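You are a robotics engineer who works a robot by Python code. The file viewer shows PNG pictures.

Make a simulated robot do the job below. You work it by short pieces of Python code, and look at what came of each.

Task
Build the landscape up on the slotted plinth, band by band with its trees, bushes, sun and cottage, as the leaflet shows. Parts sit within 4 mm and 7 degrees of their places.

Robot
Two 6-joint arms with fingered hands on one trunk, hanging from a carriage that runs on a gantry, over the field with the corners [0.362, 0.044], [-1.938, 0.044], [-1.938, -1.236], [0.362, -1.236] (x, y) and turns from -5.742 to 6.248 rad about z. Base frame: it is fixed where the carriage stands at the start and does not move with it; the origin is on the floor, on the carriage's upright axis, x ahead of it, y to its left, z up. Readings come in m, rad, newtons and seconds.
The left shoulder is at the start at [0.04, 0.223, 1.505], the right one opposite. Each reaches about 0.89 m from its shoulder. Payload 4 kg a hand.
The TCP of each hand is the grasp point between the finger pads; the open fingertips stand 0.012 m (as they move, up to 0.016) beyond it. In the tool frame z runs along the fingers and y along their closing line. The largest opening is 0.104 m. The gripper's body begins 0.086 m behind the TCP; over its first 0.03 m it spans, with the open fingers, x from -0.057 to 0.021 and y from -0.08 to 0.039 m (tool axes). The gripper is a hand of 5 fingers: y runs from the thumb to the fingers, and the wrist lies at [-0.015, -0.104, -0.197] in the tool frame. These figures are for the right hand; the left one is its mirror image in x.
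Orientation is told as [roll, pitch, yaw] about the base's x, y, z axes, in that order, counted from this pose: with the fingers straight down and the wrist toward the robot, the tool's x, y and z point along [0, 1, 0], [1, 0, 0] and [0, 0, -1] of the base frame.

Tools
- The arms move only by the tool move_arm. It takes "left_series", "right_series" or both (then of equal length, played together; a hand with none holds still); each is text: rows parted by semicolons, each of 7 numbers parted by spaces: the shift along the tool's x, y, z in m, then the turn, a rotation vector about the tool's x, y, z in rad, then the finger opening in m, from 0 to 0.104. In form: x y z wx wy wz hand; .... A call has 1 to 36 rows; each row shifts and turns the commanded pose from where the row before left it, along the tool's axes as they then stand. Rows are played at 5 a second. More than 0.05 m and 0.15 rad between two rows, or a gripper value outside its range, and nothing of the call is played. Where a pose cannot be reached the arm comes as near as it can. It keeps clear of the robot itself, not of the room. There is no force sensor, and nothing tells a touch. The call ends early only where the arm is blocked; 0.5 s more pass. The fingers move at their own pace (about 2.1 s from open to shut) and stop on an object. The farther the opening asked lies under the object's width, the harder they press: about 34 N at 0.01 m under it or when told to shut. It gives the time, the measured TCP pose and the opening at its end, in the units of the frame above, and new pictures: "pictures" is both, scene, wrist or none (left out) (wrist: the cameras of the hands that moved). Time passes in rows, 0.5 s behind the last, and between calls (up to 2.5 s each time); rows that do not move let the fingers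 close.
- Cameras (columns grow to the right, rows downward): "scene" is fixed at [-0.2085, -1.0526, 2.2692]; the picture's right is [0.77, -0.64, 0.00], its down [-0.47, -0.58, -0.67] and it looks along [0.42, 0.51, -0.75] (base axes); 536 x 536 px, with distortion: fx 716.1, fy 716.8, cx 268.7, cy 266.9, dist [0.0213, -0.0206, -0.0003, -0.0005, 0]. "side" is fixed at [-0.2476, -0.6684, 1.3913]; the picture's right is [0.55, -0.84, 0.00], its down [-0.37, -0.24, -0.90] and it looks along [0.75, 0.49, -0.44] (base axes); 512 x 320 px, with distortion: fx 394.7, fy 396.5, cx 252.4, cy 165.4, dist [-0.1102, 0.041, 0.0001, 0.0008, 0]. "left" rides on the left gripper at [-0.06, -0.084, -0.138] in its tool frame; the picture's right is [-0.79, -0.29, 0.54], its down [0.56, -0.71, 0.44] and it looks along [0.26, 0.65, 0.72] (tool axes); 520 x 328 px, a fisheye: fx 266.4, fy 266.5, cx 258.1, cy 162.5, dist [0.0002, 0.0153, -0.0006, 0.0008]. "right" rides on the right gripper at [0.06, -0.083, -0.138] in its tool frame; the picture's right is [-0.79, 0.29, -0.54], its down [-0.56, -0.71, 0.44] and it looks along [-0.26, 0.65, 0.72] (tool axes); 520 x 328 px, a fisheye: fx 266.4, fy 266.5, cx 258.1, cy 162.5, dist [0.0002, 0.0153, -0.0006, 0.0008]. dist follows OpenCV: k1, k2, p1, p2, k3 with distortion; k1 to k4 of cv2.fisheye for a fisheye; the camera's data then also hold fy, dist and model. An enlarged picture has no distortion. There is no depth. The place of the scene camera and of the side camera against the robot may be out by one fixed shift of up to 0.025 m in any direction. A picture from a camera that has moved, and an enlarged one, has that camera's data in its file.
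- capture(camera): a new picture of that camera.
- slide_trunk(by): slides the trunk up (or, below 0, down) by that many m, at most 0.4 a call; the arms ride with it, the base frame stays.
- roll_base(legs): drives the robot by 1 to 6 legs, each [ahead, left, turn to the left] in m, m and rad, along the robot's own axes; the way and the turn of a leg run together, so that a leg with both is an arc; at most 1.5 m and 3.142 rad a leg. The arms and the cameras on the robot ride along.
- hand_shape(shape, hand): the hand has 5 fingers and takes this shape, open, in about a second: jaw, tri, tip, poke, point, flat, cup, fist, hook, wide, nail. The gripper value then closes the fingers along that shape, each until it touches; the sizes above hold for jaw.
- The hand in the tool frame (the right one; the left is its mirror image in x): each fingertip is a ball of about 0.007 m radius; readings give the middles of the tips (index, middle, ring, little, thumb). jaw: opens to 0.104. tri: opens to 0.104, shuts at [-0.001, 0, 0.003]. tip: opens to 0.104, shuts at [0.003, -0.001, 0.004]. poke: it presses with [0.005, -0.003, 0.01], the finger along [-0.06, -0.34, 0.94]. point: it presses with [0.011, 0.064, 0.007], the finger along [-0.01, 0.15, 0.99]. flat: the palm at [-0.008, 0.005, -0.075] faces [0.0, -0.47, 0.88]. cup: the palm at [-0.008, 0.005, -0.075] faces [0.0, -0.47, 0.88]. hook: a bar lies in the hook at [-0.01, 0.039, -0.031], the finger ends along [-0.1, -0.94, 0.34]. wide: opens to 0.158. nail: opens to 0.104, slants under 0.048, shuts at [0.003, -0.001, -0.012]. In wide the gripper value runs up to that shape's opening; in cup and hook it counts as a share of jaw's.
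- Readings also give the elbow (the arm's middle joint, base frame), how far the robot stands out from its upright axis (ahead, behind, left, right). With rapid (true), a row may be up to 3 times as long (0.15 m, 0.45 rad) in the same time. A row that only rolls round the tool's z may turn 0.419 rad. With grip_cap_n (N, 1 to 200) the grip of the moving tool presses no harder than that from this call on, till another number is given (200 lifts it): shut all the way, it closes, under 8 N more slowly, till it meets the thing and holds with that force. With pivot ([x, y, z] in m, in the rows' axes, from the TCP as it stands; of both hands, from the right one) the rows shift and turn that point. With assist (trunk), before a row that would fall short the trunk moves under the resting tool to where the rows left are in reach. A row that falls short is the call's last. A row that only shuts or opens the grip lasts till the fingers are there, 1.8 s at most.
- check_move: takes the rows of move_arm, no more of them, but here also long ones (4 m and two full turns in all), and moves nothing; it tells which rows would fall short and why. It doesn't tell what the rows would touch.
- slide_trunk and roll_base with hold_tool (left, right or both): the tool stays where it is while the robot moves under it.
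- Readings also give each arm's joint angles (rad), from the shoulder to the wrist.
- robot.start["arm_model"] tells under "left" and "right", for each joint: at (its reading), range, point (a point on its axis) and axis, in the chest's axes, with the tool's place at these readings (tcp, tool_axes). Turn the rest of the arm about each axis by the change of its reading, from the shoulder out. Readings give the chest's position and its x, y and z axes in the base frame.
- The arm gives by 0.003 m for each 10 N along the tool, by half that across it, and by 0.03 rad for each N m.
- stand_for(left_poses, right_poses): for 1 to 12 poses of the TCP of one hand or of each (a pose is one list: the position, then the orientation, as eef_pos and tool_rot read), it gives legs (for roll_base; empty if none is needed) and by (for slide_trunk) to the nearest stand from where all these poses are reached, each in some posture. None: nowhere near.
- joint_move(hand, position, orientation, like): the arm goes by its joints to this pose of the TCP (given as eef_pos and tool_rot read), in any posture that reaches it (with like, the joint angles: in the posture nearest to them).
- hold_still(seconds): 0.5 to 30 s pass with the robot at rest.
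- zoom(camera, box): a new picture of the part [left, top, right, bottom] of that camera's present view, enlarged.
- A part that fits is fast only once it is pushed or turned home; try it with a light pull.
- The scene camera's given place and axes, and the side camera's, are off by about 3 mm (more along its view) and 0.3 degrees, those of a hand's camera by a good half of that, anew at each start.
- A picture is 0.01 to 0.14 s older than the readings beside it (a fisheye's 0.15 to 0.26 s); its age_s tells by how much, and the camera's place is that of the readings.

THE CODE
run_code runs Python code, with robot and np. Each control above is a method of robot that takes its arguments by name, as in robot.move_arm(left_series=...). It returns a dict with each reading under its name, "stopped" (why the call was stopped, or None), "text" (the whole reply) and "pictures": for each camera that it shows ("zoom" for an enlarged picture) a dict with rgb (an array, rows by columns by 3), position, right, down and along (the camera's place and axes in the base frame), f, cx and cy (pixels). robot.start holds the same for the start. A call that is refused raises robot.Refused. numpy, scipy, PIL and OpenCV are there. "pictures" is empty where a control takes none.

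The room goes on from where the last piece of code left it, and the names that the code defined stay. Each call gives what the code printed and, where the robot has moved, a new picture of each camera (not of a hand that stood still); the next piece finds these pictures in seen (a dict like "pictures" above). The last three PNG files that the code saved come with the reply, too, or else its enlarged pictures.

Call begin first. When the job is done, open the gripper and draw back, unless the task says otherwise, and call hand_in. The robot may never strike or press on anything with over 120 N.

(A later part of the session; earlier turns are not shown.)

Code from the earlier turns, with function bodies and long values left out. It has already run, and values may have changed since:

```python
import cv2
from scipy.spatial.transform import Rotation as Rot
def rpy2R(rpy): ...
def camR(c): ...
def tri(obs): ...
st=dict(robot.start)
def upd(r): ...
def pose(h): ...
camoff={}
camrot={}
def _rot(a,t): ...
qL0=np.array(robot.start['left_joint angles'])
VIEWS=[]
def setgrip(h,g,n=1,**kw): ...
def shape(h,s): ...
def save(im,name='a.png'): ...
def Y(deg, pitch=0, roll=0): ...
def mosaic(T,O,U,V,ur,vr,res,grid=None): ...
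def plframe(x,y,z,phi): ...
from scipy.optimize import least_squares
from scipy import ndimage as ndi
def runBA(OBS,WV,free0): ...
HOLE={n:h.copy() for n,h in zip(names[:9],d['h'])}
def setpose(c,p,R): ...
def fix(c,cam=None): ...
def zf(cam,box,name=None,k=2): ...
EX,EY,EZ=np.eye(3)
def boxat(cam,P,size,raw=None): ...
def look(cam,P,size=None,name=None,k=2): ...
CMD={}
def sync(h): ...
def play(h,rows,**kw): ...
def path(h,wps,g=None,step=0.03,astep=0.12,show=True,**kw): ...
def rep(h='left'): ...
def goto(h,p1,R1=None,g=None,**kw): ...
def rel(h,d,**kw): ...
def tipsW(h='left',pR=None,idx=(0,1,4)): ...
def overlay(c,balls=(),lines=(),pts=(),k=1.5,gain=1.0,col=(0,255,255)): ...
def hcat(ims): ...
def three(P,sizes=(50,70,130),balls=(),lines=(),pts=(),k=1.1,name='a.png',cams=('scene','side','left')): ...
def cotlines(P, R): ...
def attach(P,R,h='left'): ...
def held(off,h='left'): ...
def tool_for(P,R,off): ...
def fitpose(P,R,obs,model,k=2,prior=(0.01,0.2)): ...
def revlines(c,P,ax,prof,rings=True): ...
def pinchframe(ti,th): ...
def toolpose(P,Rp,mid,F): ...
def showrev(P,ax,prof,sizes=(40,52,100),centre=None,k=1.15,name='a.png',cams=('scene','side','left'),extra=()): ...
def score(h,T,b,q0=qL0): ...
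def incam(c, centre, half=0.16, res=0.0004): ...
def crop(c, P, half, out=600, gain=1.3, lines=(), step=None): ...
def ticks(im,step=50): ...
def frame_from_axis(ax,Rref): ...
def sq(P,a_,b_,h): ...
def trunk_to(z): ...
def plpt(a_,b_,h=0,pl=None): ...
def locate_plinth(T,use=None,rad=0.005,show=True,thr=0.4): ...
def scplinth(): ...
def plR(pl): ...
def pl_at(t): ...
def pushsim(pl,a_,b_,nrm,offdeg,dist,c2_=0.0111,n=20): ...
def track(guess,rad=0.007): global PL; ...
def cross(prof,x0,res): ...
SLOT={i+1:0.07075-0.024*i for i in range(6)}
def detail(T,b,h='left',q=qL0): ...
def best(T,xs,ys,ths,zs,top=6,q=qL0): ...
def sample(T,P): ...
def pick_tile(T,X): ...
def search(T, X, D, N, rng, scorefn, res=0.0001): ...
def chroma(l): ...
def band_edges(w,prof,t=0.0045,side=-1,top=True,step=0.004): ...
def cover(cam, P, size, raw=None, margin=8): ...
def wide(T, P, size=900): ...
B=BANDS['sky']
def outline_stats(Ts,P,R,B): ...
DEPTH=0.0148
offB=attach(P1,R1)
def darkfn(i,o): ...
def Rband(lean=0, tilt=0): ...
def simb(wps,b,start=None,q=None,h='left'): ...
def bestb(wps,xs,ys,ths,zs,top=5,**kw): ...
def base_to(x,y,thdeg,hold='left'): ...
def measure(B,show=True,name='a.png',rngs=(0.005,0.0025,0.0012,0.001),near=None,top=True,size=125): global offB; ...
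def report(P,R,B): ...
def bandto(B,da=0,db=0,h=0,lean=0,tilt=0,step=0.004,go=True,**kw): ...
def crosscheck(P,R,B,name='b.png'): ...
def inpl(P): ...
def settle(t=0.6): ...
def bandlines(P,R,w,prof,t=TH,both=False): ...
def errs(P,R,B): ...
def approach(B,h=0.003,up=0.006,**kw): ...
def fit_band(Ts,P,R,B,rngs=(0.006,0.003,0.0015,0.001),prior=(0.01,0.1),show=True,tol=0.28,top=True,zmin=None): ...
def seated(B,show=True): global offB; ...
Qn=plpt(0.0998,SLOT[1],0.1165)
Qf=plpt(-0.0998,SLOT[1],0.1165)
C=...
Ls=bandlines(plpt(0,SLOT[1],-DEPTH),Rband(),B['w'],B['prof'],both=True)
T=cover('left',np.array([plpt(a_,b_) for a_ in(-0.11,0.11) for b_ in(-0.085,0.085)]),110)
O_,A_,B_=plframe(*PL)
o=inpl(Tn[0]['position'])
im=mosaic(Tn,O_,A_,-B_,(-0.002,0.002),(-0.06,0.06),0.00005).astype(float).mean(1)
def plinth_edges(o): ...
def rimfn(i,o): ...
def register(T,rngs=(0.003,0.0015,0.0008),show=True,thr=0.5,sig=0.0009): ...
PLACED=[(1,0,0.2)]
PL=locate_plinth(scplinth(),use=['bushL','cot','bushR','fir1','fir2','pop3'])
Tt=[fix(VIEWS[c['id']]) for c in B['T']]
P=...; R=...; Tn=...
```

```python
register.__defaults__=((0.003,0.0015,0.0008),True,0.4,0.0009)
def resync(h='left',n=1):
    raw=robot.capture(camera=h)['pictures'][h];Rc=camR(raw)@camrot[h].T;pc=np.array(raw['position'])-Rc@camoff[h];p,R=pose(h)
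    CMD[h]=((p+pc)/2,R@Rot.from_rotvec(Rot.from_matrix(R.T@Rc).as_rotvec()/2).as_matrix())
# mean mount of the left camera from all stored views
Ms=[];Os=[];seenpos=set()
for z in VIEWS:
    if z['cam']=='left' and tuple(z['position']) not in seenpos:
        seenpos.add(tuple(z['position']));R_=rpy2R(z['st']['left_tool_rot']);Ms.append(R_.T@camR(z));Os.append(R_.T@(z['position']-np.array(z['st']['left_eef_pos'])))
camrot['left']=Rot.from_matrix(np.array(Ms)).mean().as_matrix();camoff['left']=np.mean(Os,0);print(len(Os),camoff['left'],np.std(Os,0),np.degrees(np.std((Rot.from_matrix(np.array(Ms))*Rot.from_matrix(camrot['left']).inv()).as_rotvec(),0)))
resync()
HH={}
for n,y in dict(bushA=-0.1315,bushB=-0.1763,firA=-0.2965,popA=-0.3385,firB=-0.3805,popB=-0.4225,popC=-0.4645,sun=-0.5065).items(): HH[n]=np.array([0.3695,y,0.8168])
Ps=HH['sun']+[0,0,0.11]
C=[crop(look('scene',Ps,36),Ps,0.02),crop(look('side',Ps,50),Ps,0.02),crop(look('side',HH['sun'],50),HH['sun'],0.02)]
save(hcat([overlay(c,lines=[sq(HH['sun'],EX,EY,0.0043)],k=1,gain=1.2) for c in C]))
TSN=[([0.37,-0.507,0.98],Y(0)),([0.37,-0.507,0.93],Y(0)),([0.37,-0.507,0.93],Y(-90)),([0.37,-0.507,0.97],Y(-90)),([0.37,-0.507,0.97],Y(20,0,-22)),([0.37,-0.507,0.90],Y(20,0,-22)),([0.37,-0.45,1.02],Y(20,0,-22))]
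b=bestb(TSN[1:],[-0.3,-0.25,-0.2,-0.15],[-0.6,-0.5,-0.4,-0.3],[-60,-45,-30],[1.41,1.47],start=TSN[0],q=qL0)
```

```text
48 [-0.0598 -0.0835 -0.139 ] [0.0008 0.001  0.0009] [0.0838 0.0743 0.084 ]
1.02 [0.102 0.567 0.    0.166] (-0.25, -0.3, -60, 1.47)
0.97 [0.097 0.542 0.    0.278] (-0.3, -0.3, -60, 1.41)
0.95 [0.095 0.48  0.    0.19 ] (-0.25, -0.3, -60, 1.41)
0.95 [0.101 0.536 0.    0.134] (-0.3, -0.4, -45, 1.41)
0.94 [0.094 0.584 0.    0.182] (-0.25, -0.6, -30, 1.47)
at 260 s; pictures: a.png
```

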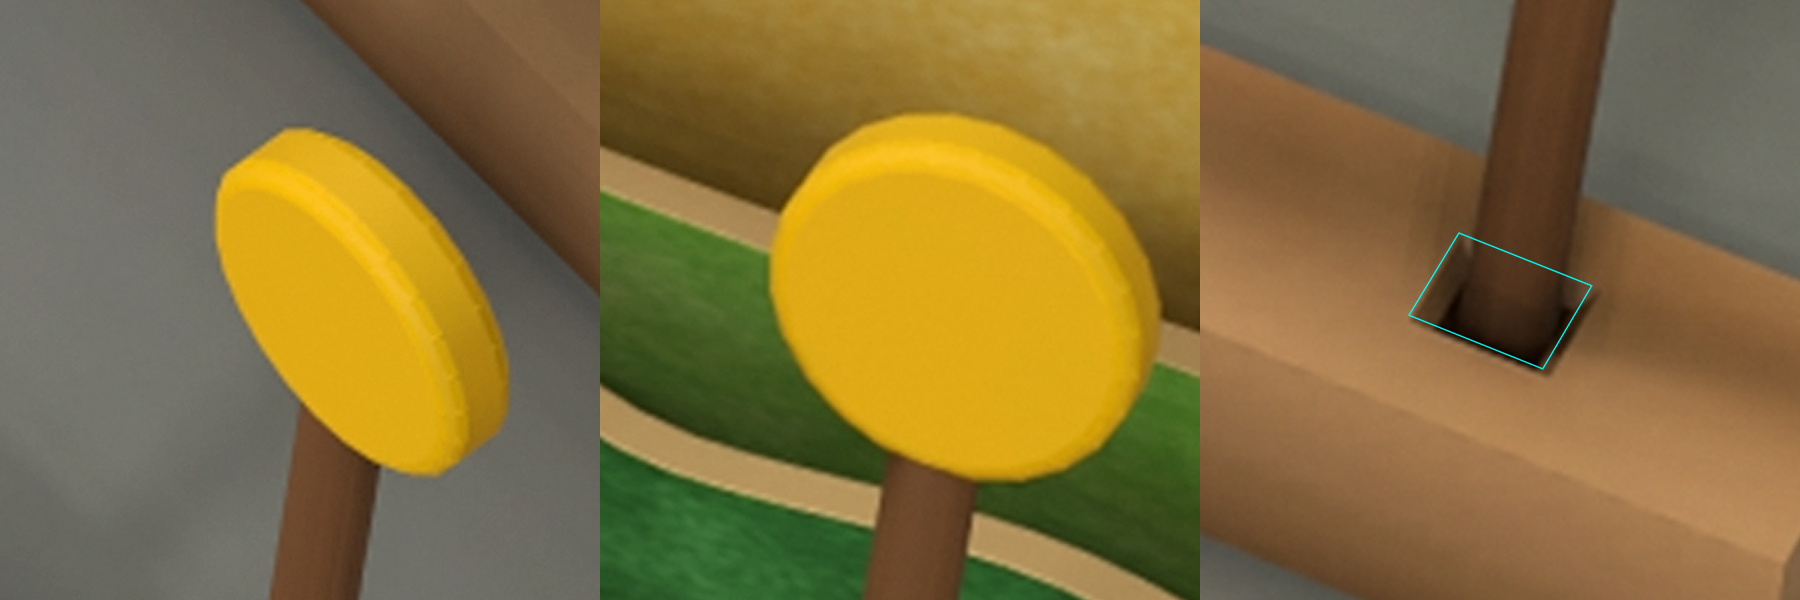

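```python
Ps,e=tri([(C[0],(362,301)),(C[1],(365,297))]);print(Ps,e)
goto('left',[0.47,-0.10,1.04],Y(-45))
base_to(-0.25,-0.30,-60,hold=None);resync()
midT=np.array([0.002,0,0.0035]);Rg=Y(0)
p1=Ps+[0,0,0.001]-Rg@midT
path('left',[(p1+[0,0,0.07],Rg),(p1+[0,0,0.025],Rg,None,0.015)],g=0.02);settle();resync()
goto('left',p1,Rg,step=0.006);settle()
tw=tipsW();print(tw)
V=three(tw.mean(0),sizes=(45,60,110),balls=[(t,0.007) for t in tw])
```

```text
[ 0.3726 -0.5094  0.9265] [0.0003, 0.0003]
left at [ 0.4711 -0.0995  1.0401] meas-cmd [1.1 0.5 0.1] [-0.24  0.24  0.25] open 0.0148
base [ -0.246  -0.296 -60.305   1.41 ] left [0.2758, -0.4693, 1.0375] [-0.004, 0.001, -1.05]
left at [ 0.3722 -0.5109  0.9544] meas-cmd [-0.4  0.5 -1.6] [ 0.29 -0.11 -0.11] open 0.0204
left at [ 0.3727 -0.5128  0.9316] meas-cmd [ 0.1 -1.4  0.6] [-0.23  0.17  0.  ] open 0.0204
[[ 0.3898 -0.5201  0.9269]
 [ 0.3898 -0.5024  0.9281]
 [ 0.3537 -0.5127  0.9281]]
at 270 s; pictures: scene, right, left, side, a.png
```

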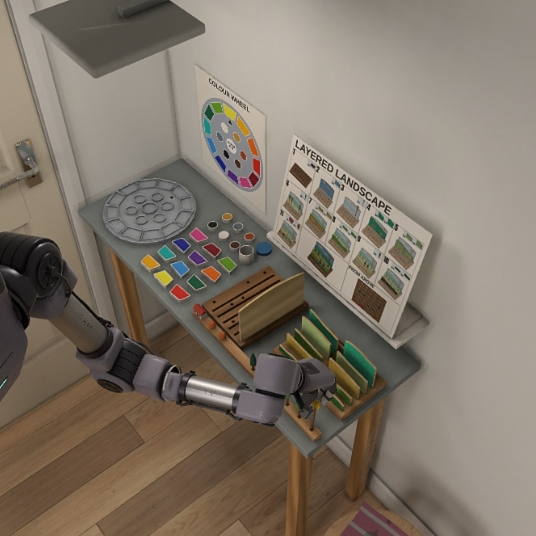

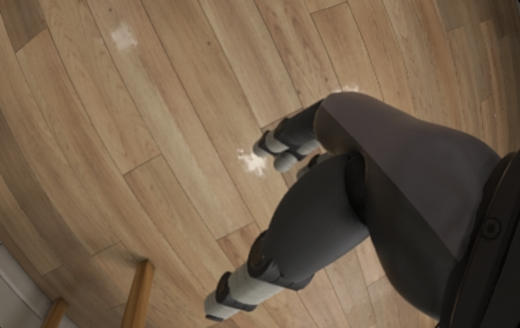

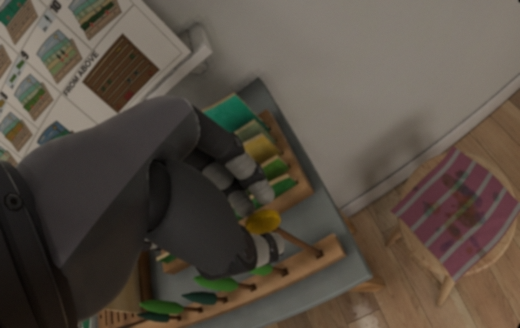

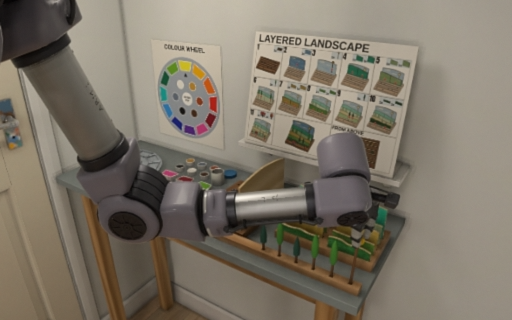

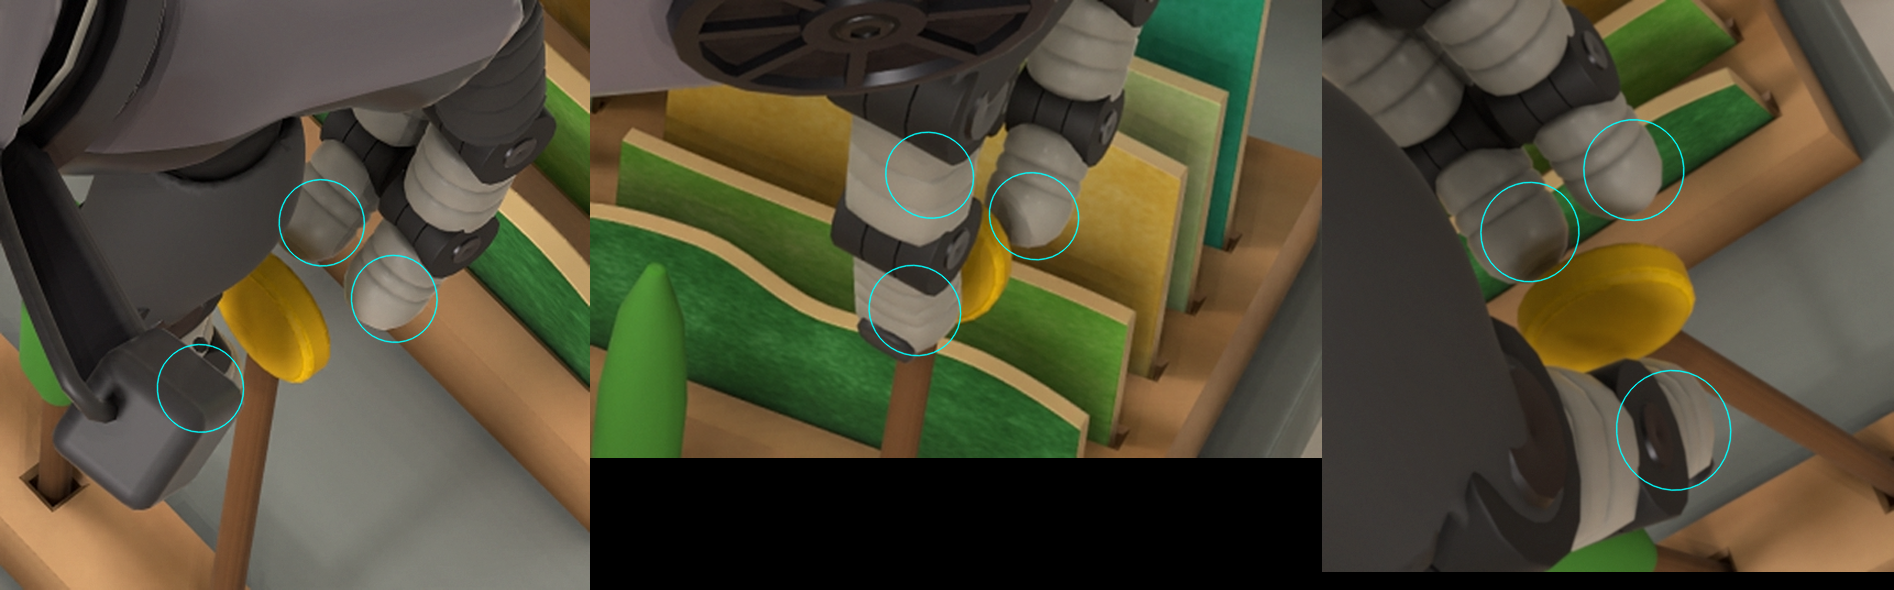

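```python
setgrip('left',0.0,n=2,grip_cap_n=4);print(st['left_opening'],np.array(st['left_fingertips'])[[0,1,4]].tolist())
offS=attach(Ps,np.eye(3));Pu=HH['sun']+[0,0,0.1097+0.001]
wp=[tool_for(Pu,_rot(EZ,np.radians(a_)),offS) for a_ in np.linspace(0,-92,9)]
path('left',wp,astep=0.11);settle()
V=three(Pu-[0,0,0.05],sizes=(80,130,200))
setgrip('left',0.02,n=2);rel('left',[0,0,0.04],step=0.008);settle()
C=[crop(look('scene',Pu,36),Pu,0.02),crop(look('side',Pu,50),Pu,0.02),crop(look('left',Pu,87),Pu,0.02)]
save(hcat([overlay(c,k=1,gain=1.2) for c in C]),'b.png')
```

```text
0.0001 [[-0.0054, 0.0108, 0.0042], [0.0095, 0.0092, 0.0041], [-0.0002, -0.0069, 0.0026]]
left at [ 0.367  -0.5063  0.9314] meas-cmd [-0.5  0.1 -0.6] [-0.29 -0.1  -0.07] open 0.0001
left at [ 0.3669 -0.5058  0.9721] meas-cmd [-0.6  0.6  0.1] [-0.29 -0.1  -0.07] open 0.0202
at 280 s; pictures: scene, left, side, a.png, b.png
```

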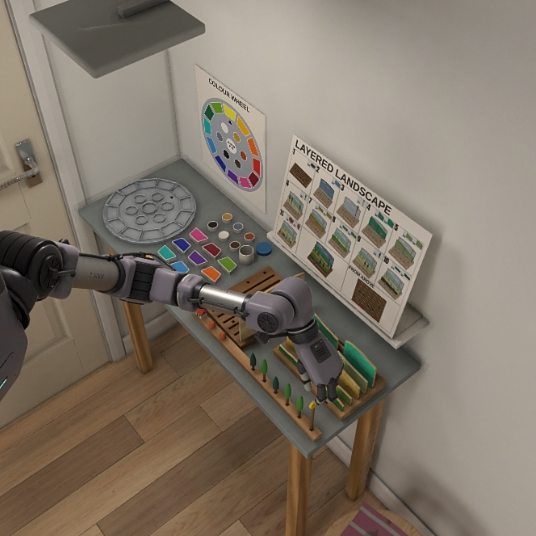

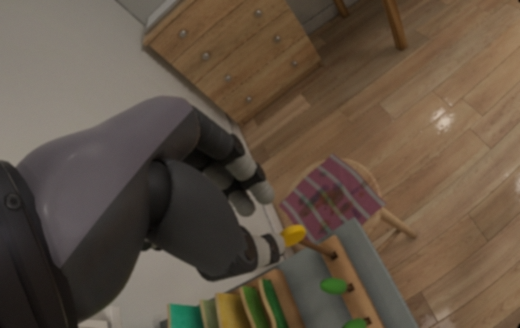

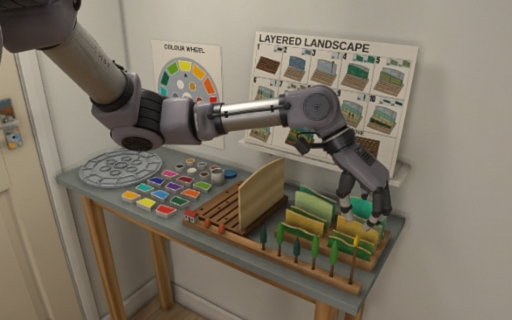

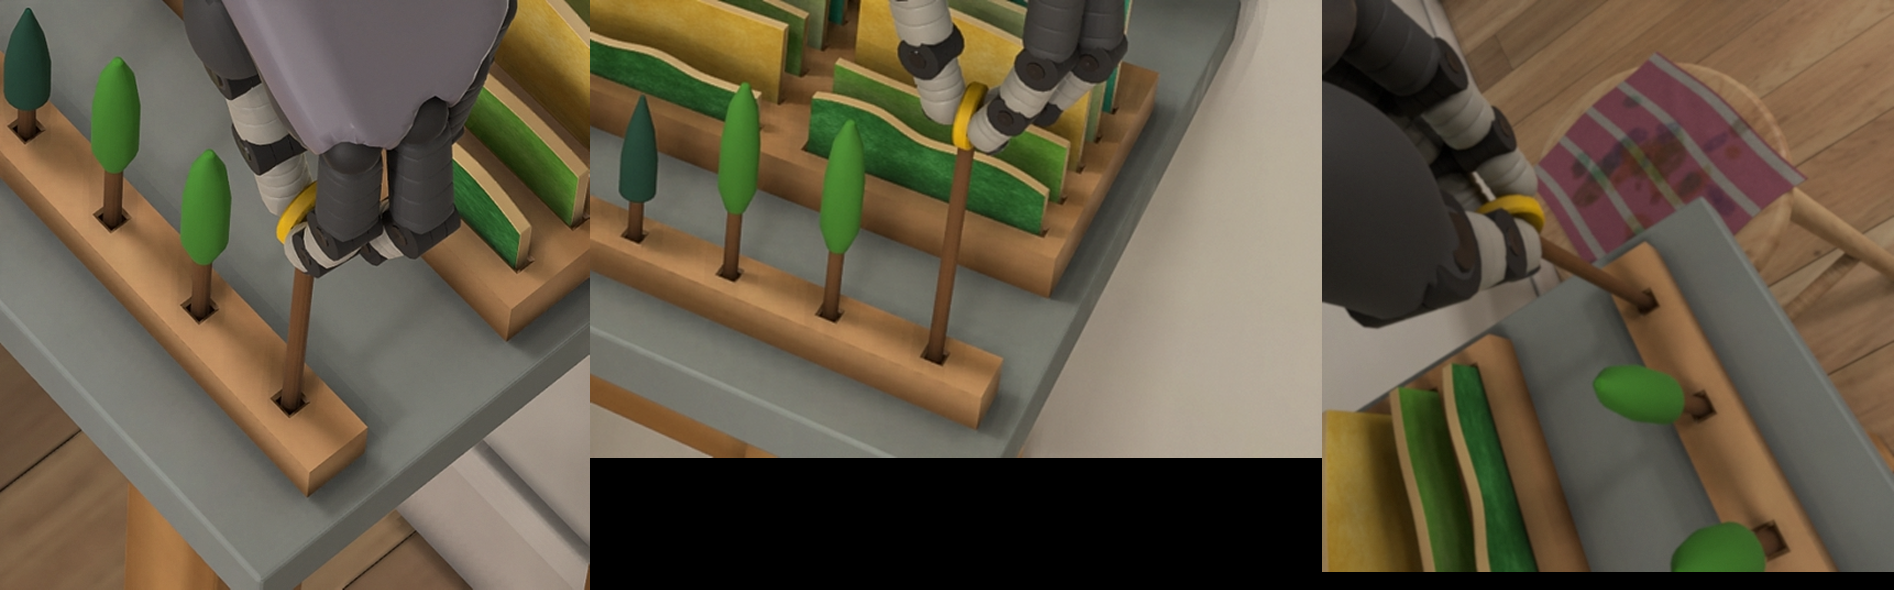

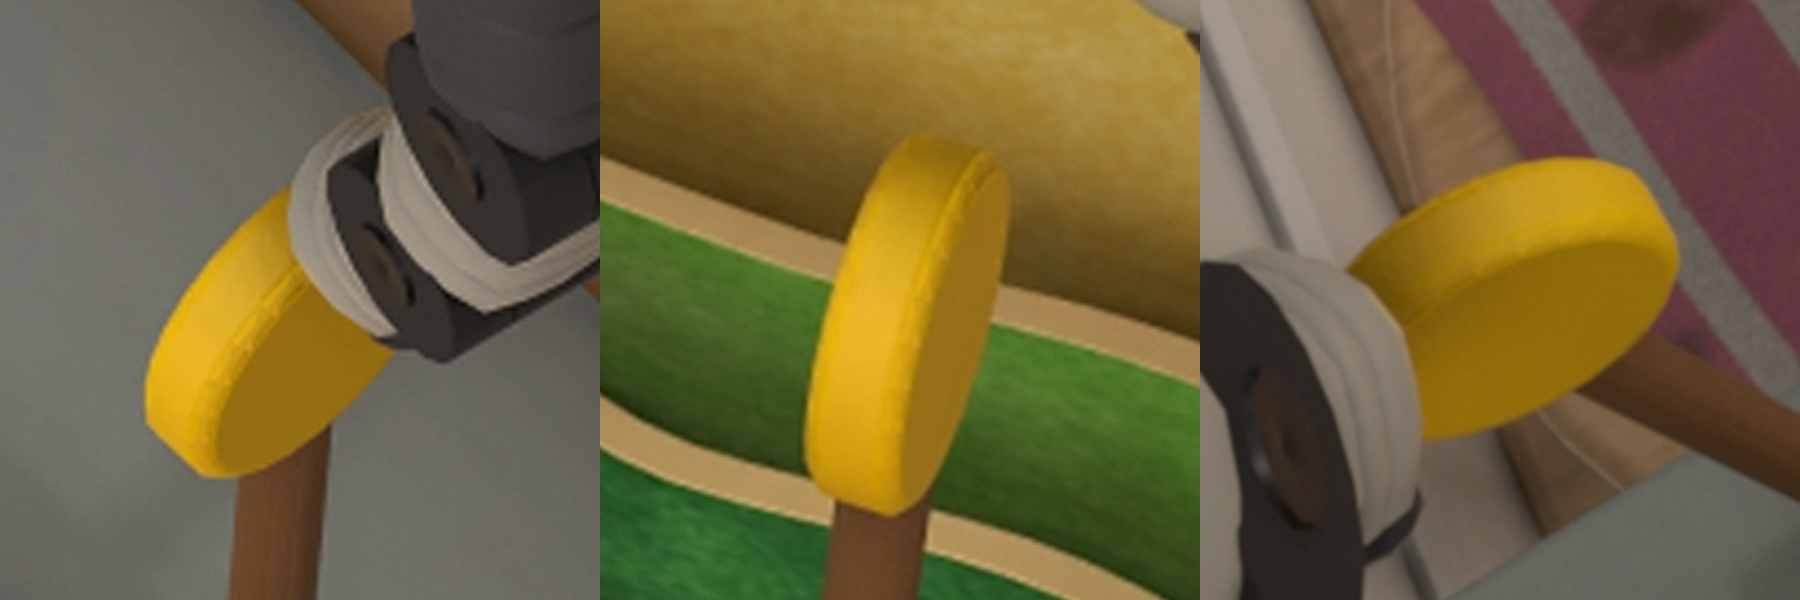

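```python
from scipy.spatial import ConvexHull
def lathe(prof,n=32):
    t=np.linspace(0,2*np.pi,n,endpoint=False);return np.array([(r*np.cos(a_),r*np.sin(a_),s) for s,r in prof for a_ in t])/1000
def sil(V,o,step=0.002):
    c=V.mean(0);z=c-o;z/=np.linalg.norm(z);x=np.cross(z,[0.31,0.52,0.8]);x/=np.linalg.norm(x);y=np.cross(z,x);f=lambda P:np.c_[(P-o)@x,(P-o)@y]/((P-o)@z)[:,None]
    H=ConvexHull(f(V));hv=H.vertices;X=[];D=[];N=[];acc=0
    for i,j in zip(hv,np.roll(hv,-1)):
        d=V[j]-V[i];L=np.linalg.norm(d);d=d/L;Lp=np.linalg.norm(d-z*(d@z))*L;n=np.cross(d,z);nn=np.linalg.norm(n)
        if nn>0.25:
            n=n/nn*np.sign(n@(V[i]-c))
            for s in np.arange(step-acc,Lp,step): X.append(V[i]+d*L*s/Lp);D.append(d);N.append(n)
        acc=(acc+Lp)%step
    inside=lambda P,m=0:((f(P)@H.equations[:,:2].T+H.equations[:,2]).max(1)<m/np.linalg.norm(c-o))
    return np.array(X),np.array(D),np.array(N),inside,V[np.r_[hv,hv[0]]]
def objlines(c,P,R,O): return [sil(P+V@R.T,c['position'])[4] for V,_ in O['parts']]
def fit_obj(Ts,P,R,O,rngs=(0.004,0.002,0.001,0.0007),prior=(0.008,0.1),zmin=-1,show=True,free=()):
    # free: indices of views whose camera place is only known to about a millimetre
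    P0,R0_=P.copy(),R.copy();sh=np.zeros((len(Ts),3));fr=list(free)
    for rng in rngs:
        obs=[];O['last']=[]
        for ti_,T in enumerate(Ts):
            o=T[0]['position'];Pv=P-sh[ti_];S=[sil(Pv+V@R.T,o) for V,_ in O['parts']];QQ=[]
            for pi,((X,D,N,ins,_),(V,ch0)) in enumerate(zip(S,O['parts'])):
                k=X[:,2]>zmin
                for pj,s in enumerate(S):
                    if pj!=pi: k&=~s[3](X,0.001)
                if k.sum()<3: continue
                X,D,N=X[k],D[k],N[k];ch=chroma(sample(T,X-N*0.0022));ch=ch[np.isfinite(ch[:,0])];ch=ch[np.linalg.norm(ch-ch0,axis=1)<0.25+0.3*np.linalg.norm(ch0)]
                if len(ch)<3: continue
                ref=np.median(ch,0);tol=0.10+0.22*np.linalg.norm(ref);O.setdefault('ref',{})[(T[0]['cam'],pi)]=np.round(ref,2)
                def fn(i,o_):
                    di=np.linalg.norm(chroma(i)-ref,axis=-1);g=np.sqrt(((chroma(i)-chroma(o_))**2).sum(-1)+0.4*(i.mean(-1)-o_.mean(-1))**2)
                    return g*np.clip((tol*1.6-di)/(tol*0.6),0,1)
                Q,sc_=search(T,X,D,N,rng,fn);k=sc_>0.12;v=Q[k]-o
                obs.append((ti_,o,v/np.linalg.norm(v,axis=1)[:,None],(X[k]-Pv)@R,D[k]@R));QQ.append(Q[k])
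            O['last'].append(np.vstack(QQ) if QQ else np.zeros((0,3)))
        fs=max(0.0002,rng/3.5)
        def res(x):
            Rn=Rot.from_rotvec(x[3:6]).as_matrix()@R0_;r=[]
            for ti_,o,v,Xl,Dl in obs:
                s_=x[6+3*fr.index(ti_):9+3*fr.index(ti_)] if ti_ in fr else 0
                m=np.cross(v,Dl@Rn.T);m/=np.linalg.norm(m,axis=1)[:,None];r.append(((P0+x[:3]-s_+Xl@Rn.T-o)*m).sum(1))
            e=np.concatenate(r);return np.r_[np.sign(e)*fs*np.sqrt(np.log1p((e/fs)**2))/0.0004,x[:3]/prior[0],x[3:6]/prior[1],x[6:]/0.0009],e
        x0=np.r_[P-P0,Rot.from_matrix(R@R0_.T).as_rotvec(),sh[fr].ravel()]
        s=least_squares(lambda x:res(x)[0],x0,x_scale=[0.001]*3+[0.01]*3+[0.001]*(3*len(fr)));P=P0+s.x[:3];R=Rot.from_rotvec(s.x[3:6]).as_matrix()@R0_;sh[fr]=s.x[6:].reshape(-1,3)
    e=res(s.x)[1];sg=np.sqrt(np.diag(np.linalg.inv(s.jac.T@s.jac)));O['sh']=sh
    if show: print('fit d',np.round(s.x[:3]*1000,1),'+-',np.round(sg[:3]*1000,1),'rot',np.round(np.degrees(s.x[3:6]),1),'n',[len(q) for q in O['last']],'inl',int((abs(e)<0.0004).sum()),'med',round(float(np.median(abs(e)))*1000,2),'camshift',np.round(sh[fr]*1000,1).tolist())
    return P,R
def showobj(Ts,P,R,O,size=600,name='a.png',extra=(),pad=0.012):
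    V=np.vstack([P+v@R.T for v,_ in O['parts']]);V=np.vstack([V+d*pad for d in np.r_[np.eye(3),-np.eye(3)]]);ims=[]
    for i,T in enumerate(Ts):
        W=wide(T,V,size);ims.append(overlay(W,lines=objlines(W,P-O['sh'][i],R,O)+list(extra),k=1,gain=1.3))
    save(hcat(ims),name)
BROWN=np.array([0.42,0.38])
disc=lathe([(-3,11),(-2,12),(2,12),(3,11)])[:,[2,0,1]]+[0,0,0.1217]
SUN=dict(parts=[(lathe([(0,2.2),(0.8,3),(110.5,3)]),BROWN),(disc,np.array([0.27,1.6]))])
def objviews(P,R,O,cams=('scene','side','left'),sizes=dict(scene=60,side=70,left=100)):
    V=np.vstack([P+v@R.T for v,_ in O['parts']])[::7];return [cover(c,V,sizes[c],margin=6 if c!='left' else 12) for c in cams]
P=HH['sun']-[0,0,0.012];R=_rot(EZ,np.radians(-88))
Ts=objviews(P,R,SUN);P,R=fit_obj(Ts,P,R,SUN,zmin=0.818,free=(2,));print(SUN['ref'],P,P+R[:,2]*0.1217,np.degrees(np.arctan2(R[1,0],R[0,0])))
showobj(Ts,P,R,SUN,size=900)
```

```text
fit d [-0.9 -0.8 -0.2] +- [0.3 0.2 0.5] rot [-0.1  0.1  0. ] n [49, 89, 43] inl 171 med 0.14 camshift [[-1.4, -0.0, -0.1]]
{('scene', 0): array([0.39, 0.44], dtype=float32), ('scene', 1): array([0.26, 1.57], dtype=float32), ('side', 0): array([0.39, 0.48], dtype=float32), ('side', 1): array([0.28, 1.44], dtype=float32), ('left', 0): array([0.36, 0.44], dtype=float32), ('left', 1): array([0.28, 1.7 ], dtype=float32)} [ 0.3686 -0.5073  0.8046] [ 0.3689 -0.5071  0.9263] -87.98969874508009
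at 280 s; pictures: a.png
```

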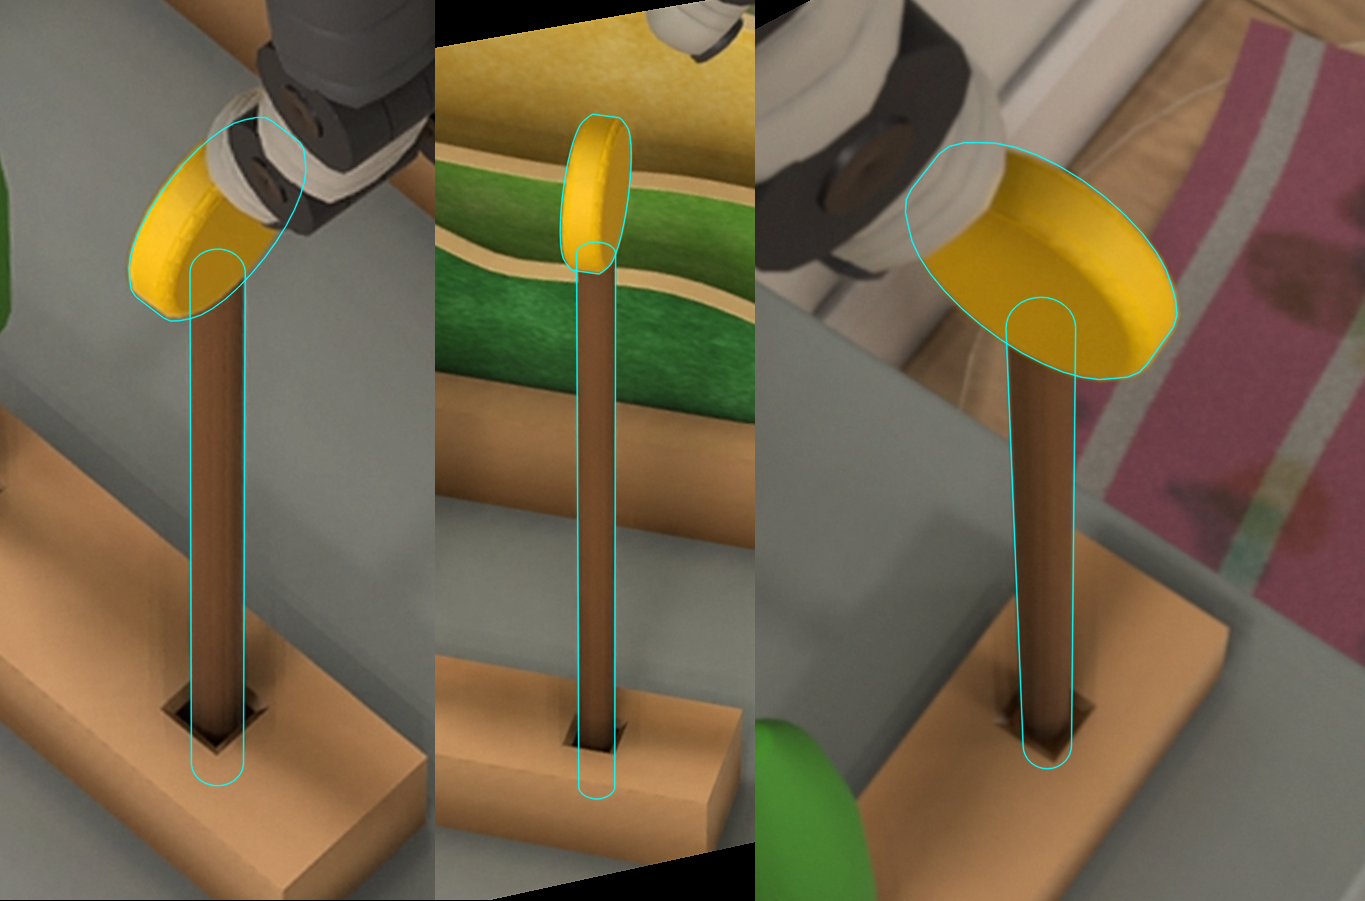

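```python
Psun,Rsun=P.copy(),R.copy()
rel('left',[0,0,0.02],show=False)
shape('left','tip')
mid6,F6=pinchframe([-0.0062,0.0085,0.004],[0.0002,-0.0085,0.003])
Rp=Y(2,0,-22);Pg=Psun+Rsun[:,2]*0.099
pk=toolpose(Pg,Rp,mid6,F6)
path('left',[(pk[0]-Rp[:,2]*0.07,pk[1]),(pk[0]-Rp[:,2]*0.04,pk[1],None,0.015)],g=0.034);settle();resync()
path('left',[(pk[0],pk[1],None,0.008)]);setgrip('left',0.016);settle()
tw=tipsW(idx=(0,4));print(tw,tw.mean(0),Pg)
V=three(Pg,sizes=(45,60,110),balls=[(t,0.007) for t in tw])
```

```text
left at [ 0.3686 -0.4892  0.9436] meas-cmd [ 1.7 -0.8  0.7] [-0.2   0.02  0.05] open 0.0357
left at [ 0.3669 -0.505   0.9059] meas-cmd [-0.5 -1.7  0.1] [0.16 0.35 0.12] open 0.0357
[[ 0.3824 -0.5075  0.9028]
 [ 0.352  -0.5116  0.9046]] [ 0.3672 -0.5095  0.9037] [ 0.3688 -0.5072  0.9036]
at 291 s; pictures: scene, left, side, a.png
```

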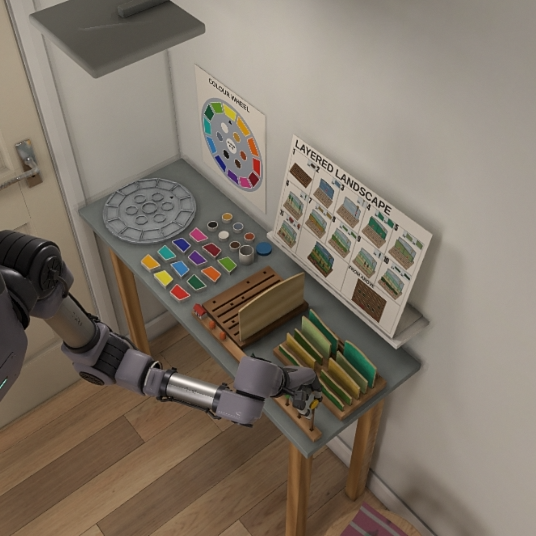

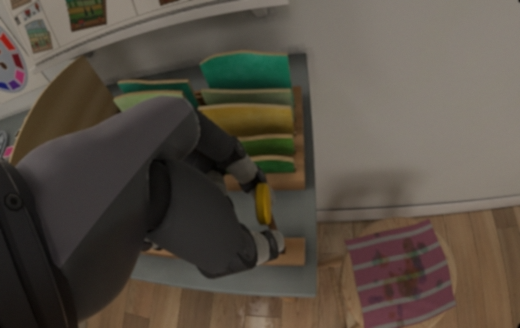

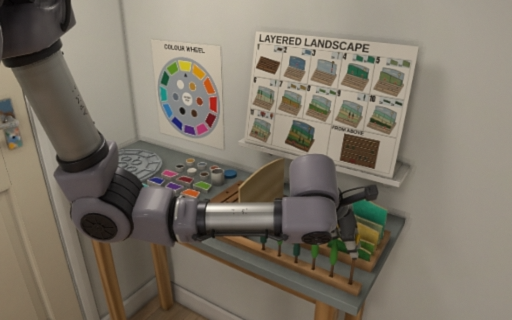

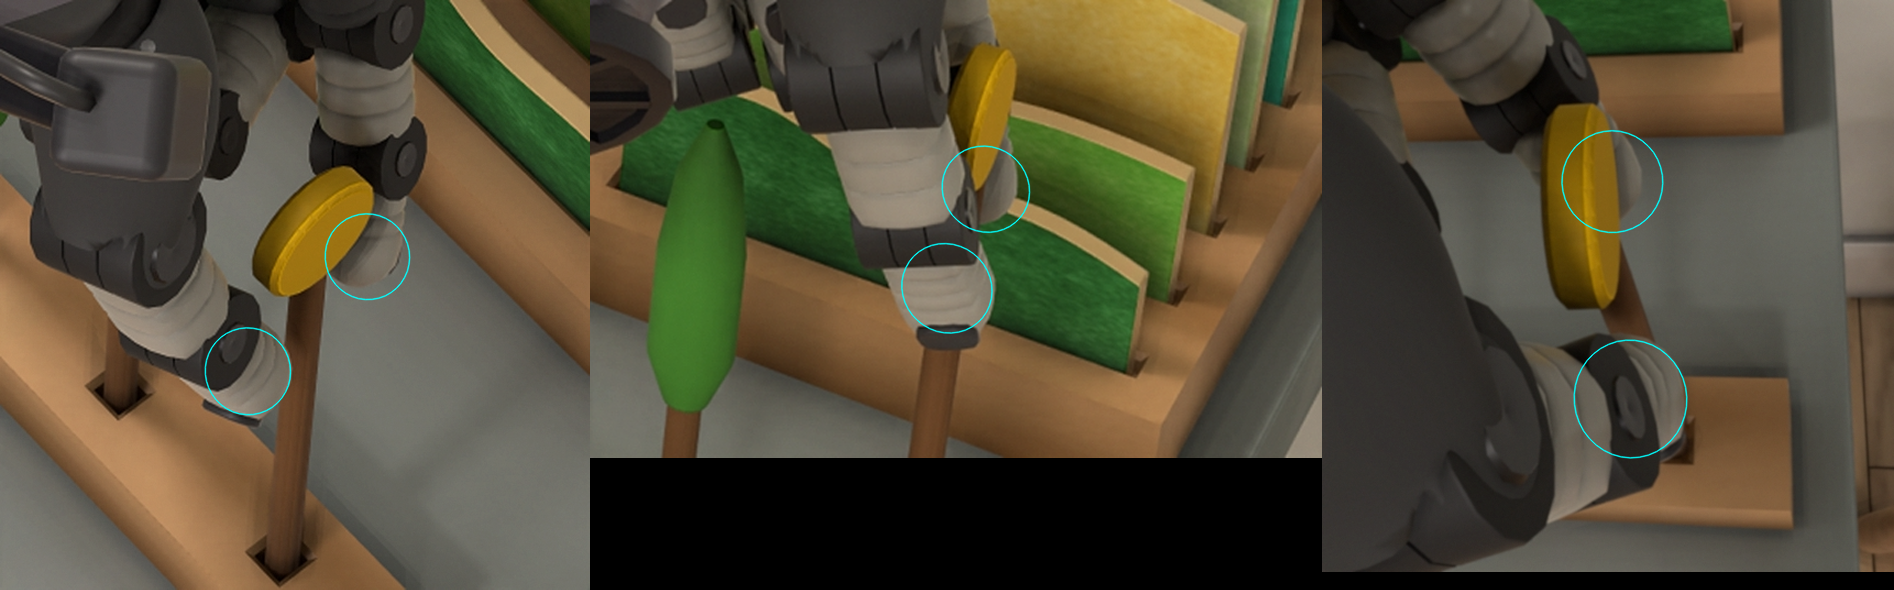

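```python
Rp=Y(-7,0,-13);pk=toolpose(Pg+[0.0008,0.001,0],Rp,mid6,F6)
path('left',[(pk[0],pk[1],None,0.002)],astep=0.04);settle()
tw=tipsW(idx=(0,4));print(tw,tw.mean(0),Pg)
setgrip('left',0.0,n=2,grip_cap_n=5);settle();print(st['left_opening'],np.array(st['left_fingertips'])[[0,4]].tolist())
Ts=objviews(Psun,Rsun,SUN);P,R=fit_obj(Ts,Psun,Rsun,SUN,zmin=0.818,free=(2,));print(P,P+R[:,2]*0.1217,np.degrees(np.arctan2(R[1,0],R[0,0])))
showobj(Ts,P,R,SUN,size=800)
```

```text
left at [ 0.3696 -0.5034  0.9051] meas-cmd [ 0.8 -0.9 -1.3] [-0.11  0.08  0.02] open 0.017
[[ 0.3846 -0.5085  0.9015]
 [ 0.3539 -0.5079  0.9027]] [ 0.3692 -0.5082  0.9021] [ 0.3688 -0.5072  0.9036]
0.0047 [[-0.0064, 0.0078, 0.0041], [-0.0005, -0.0082, 0.0017]]
fit d [-1.1  0.2  1.4] +- [0.5 0.2 0.5] rot [-0.6  0.9 -2.6] n [56, 62, 37] inl 151 med 0.13 camshift [[-0.6, 1.0, 0.2]]
[ 0.3675 -0.5071  0.8061] [ 0.3696 -0.5058  0.9277] -90.56831502213085
at 295 s; pictures: scene, left, side, a.png
```

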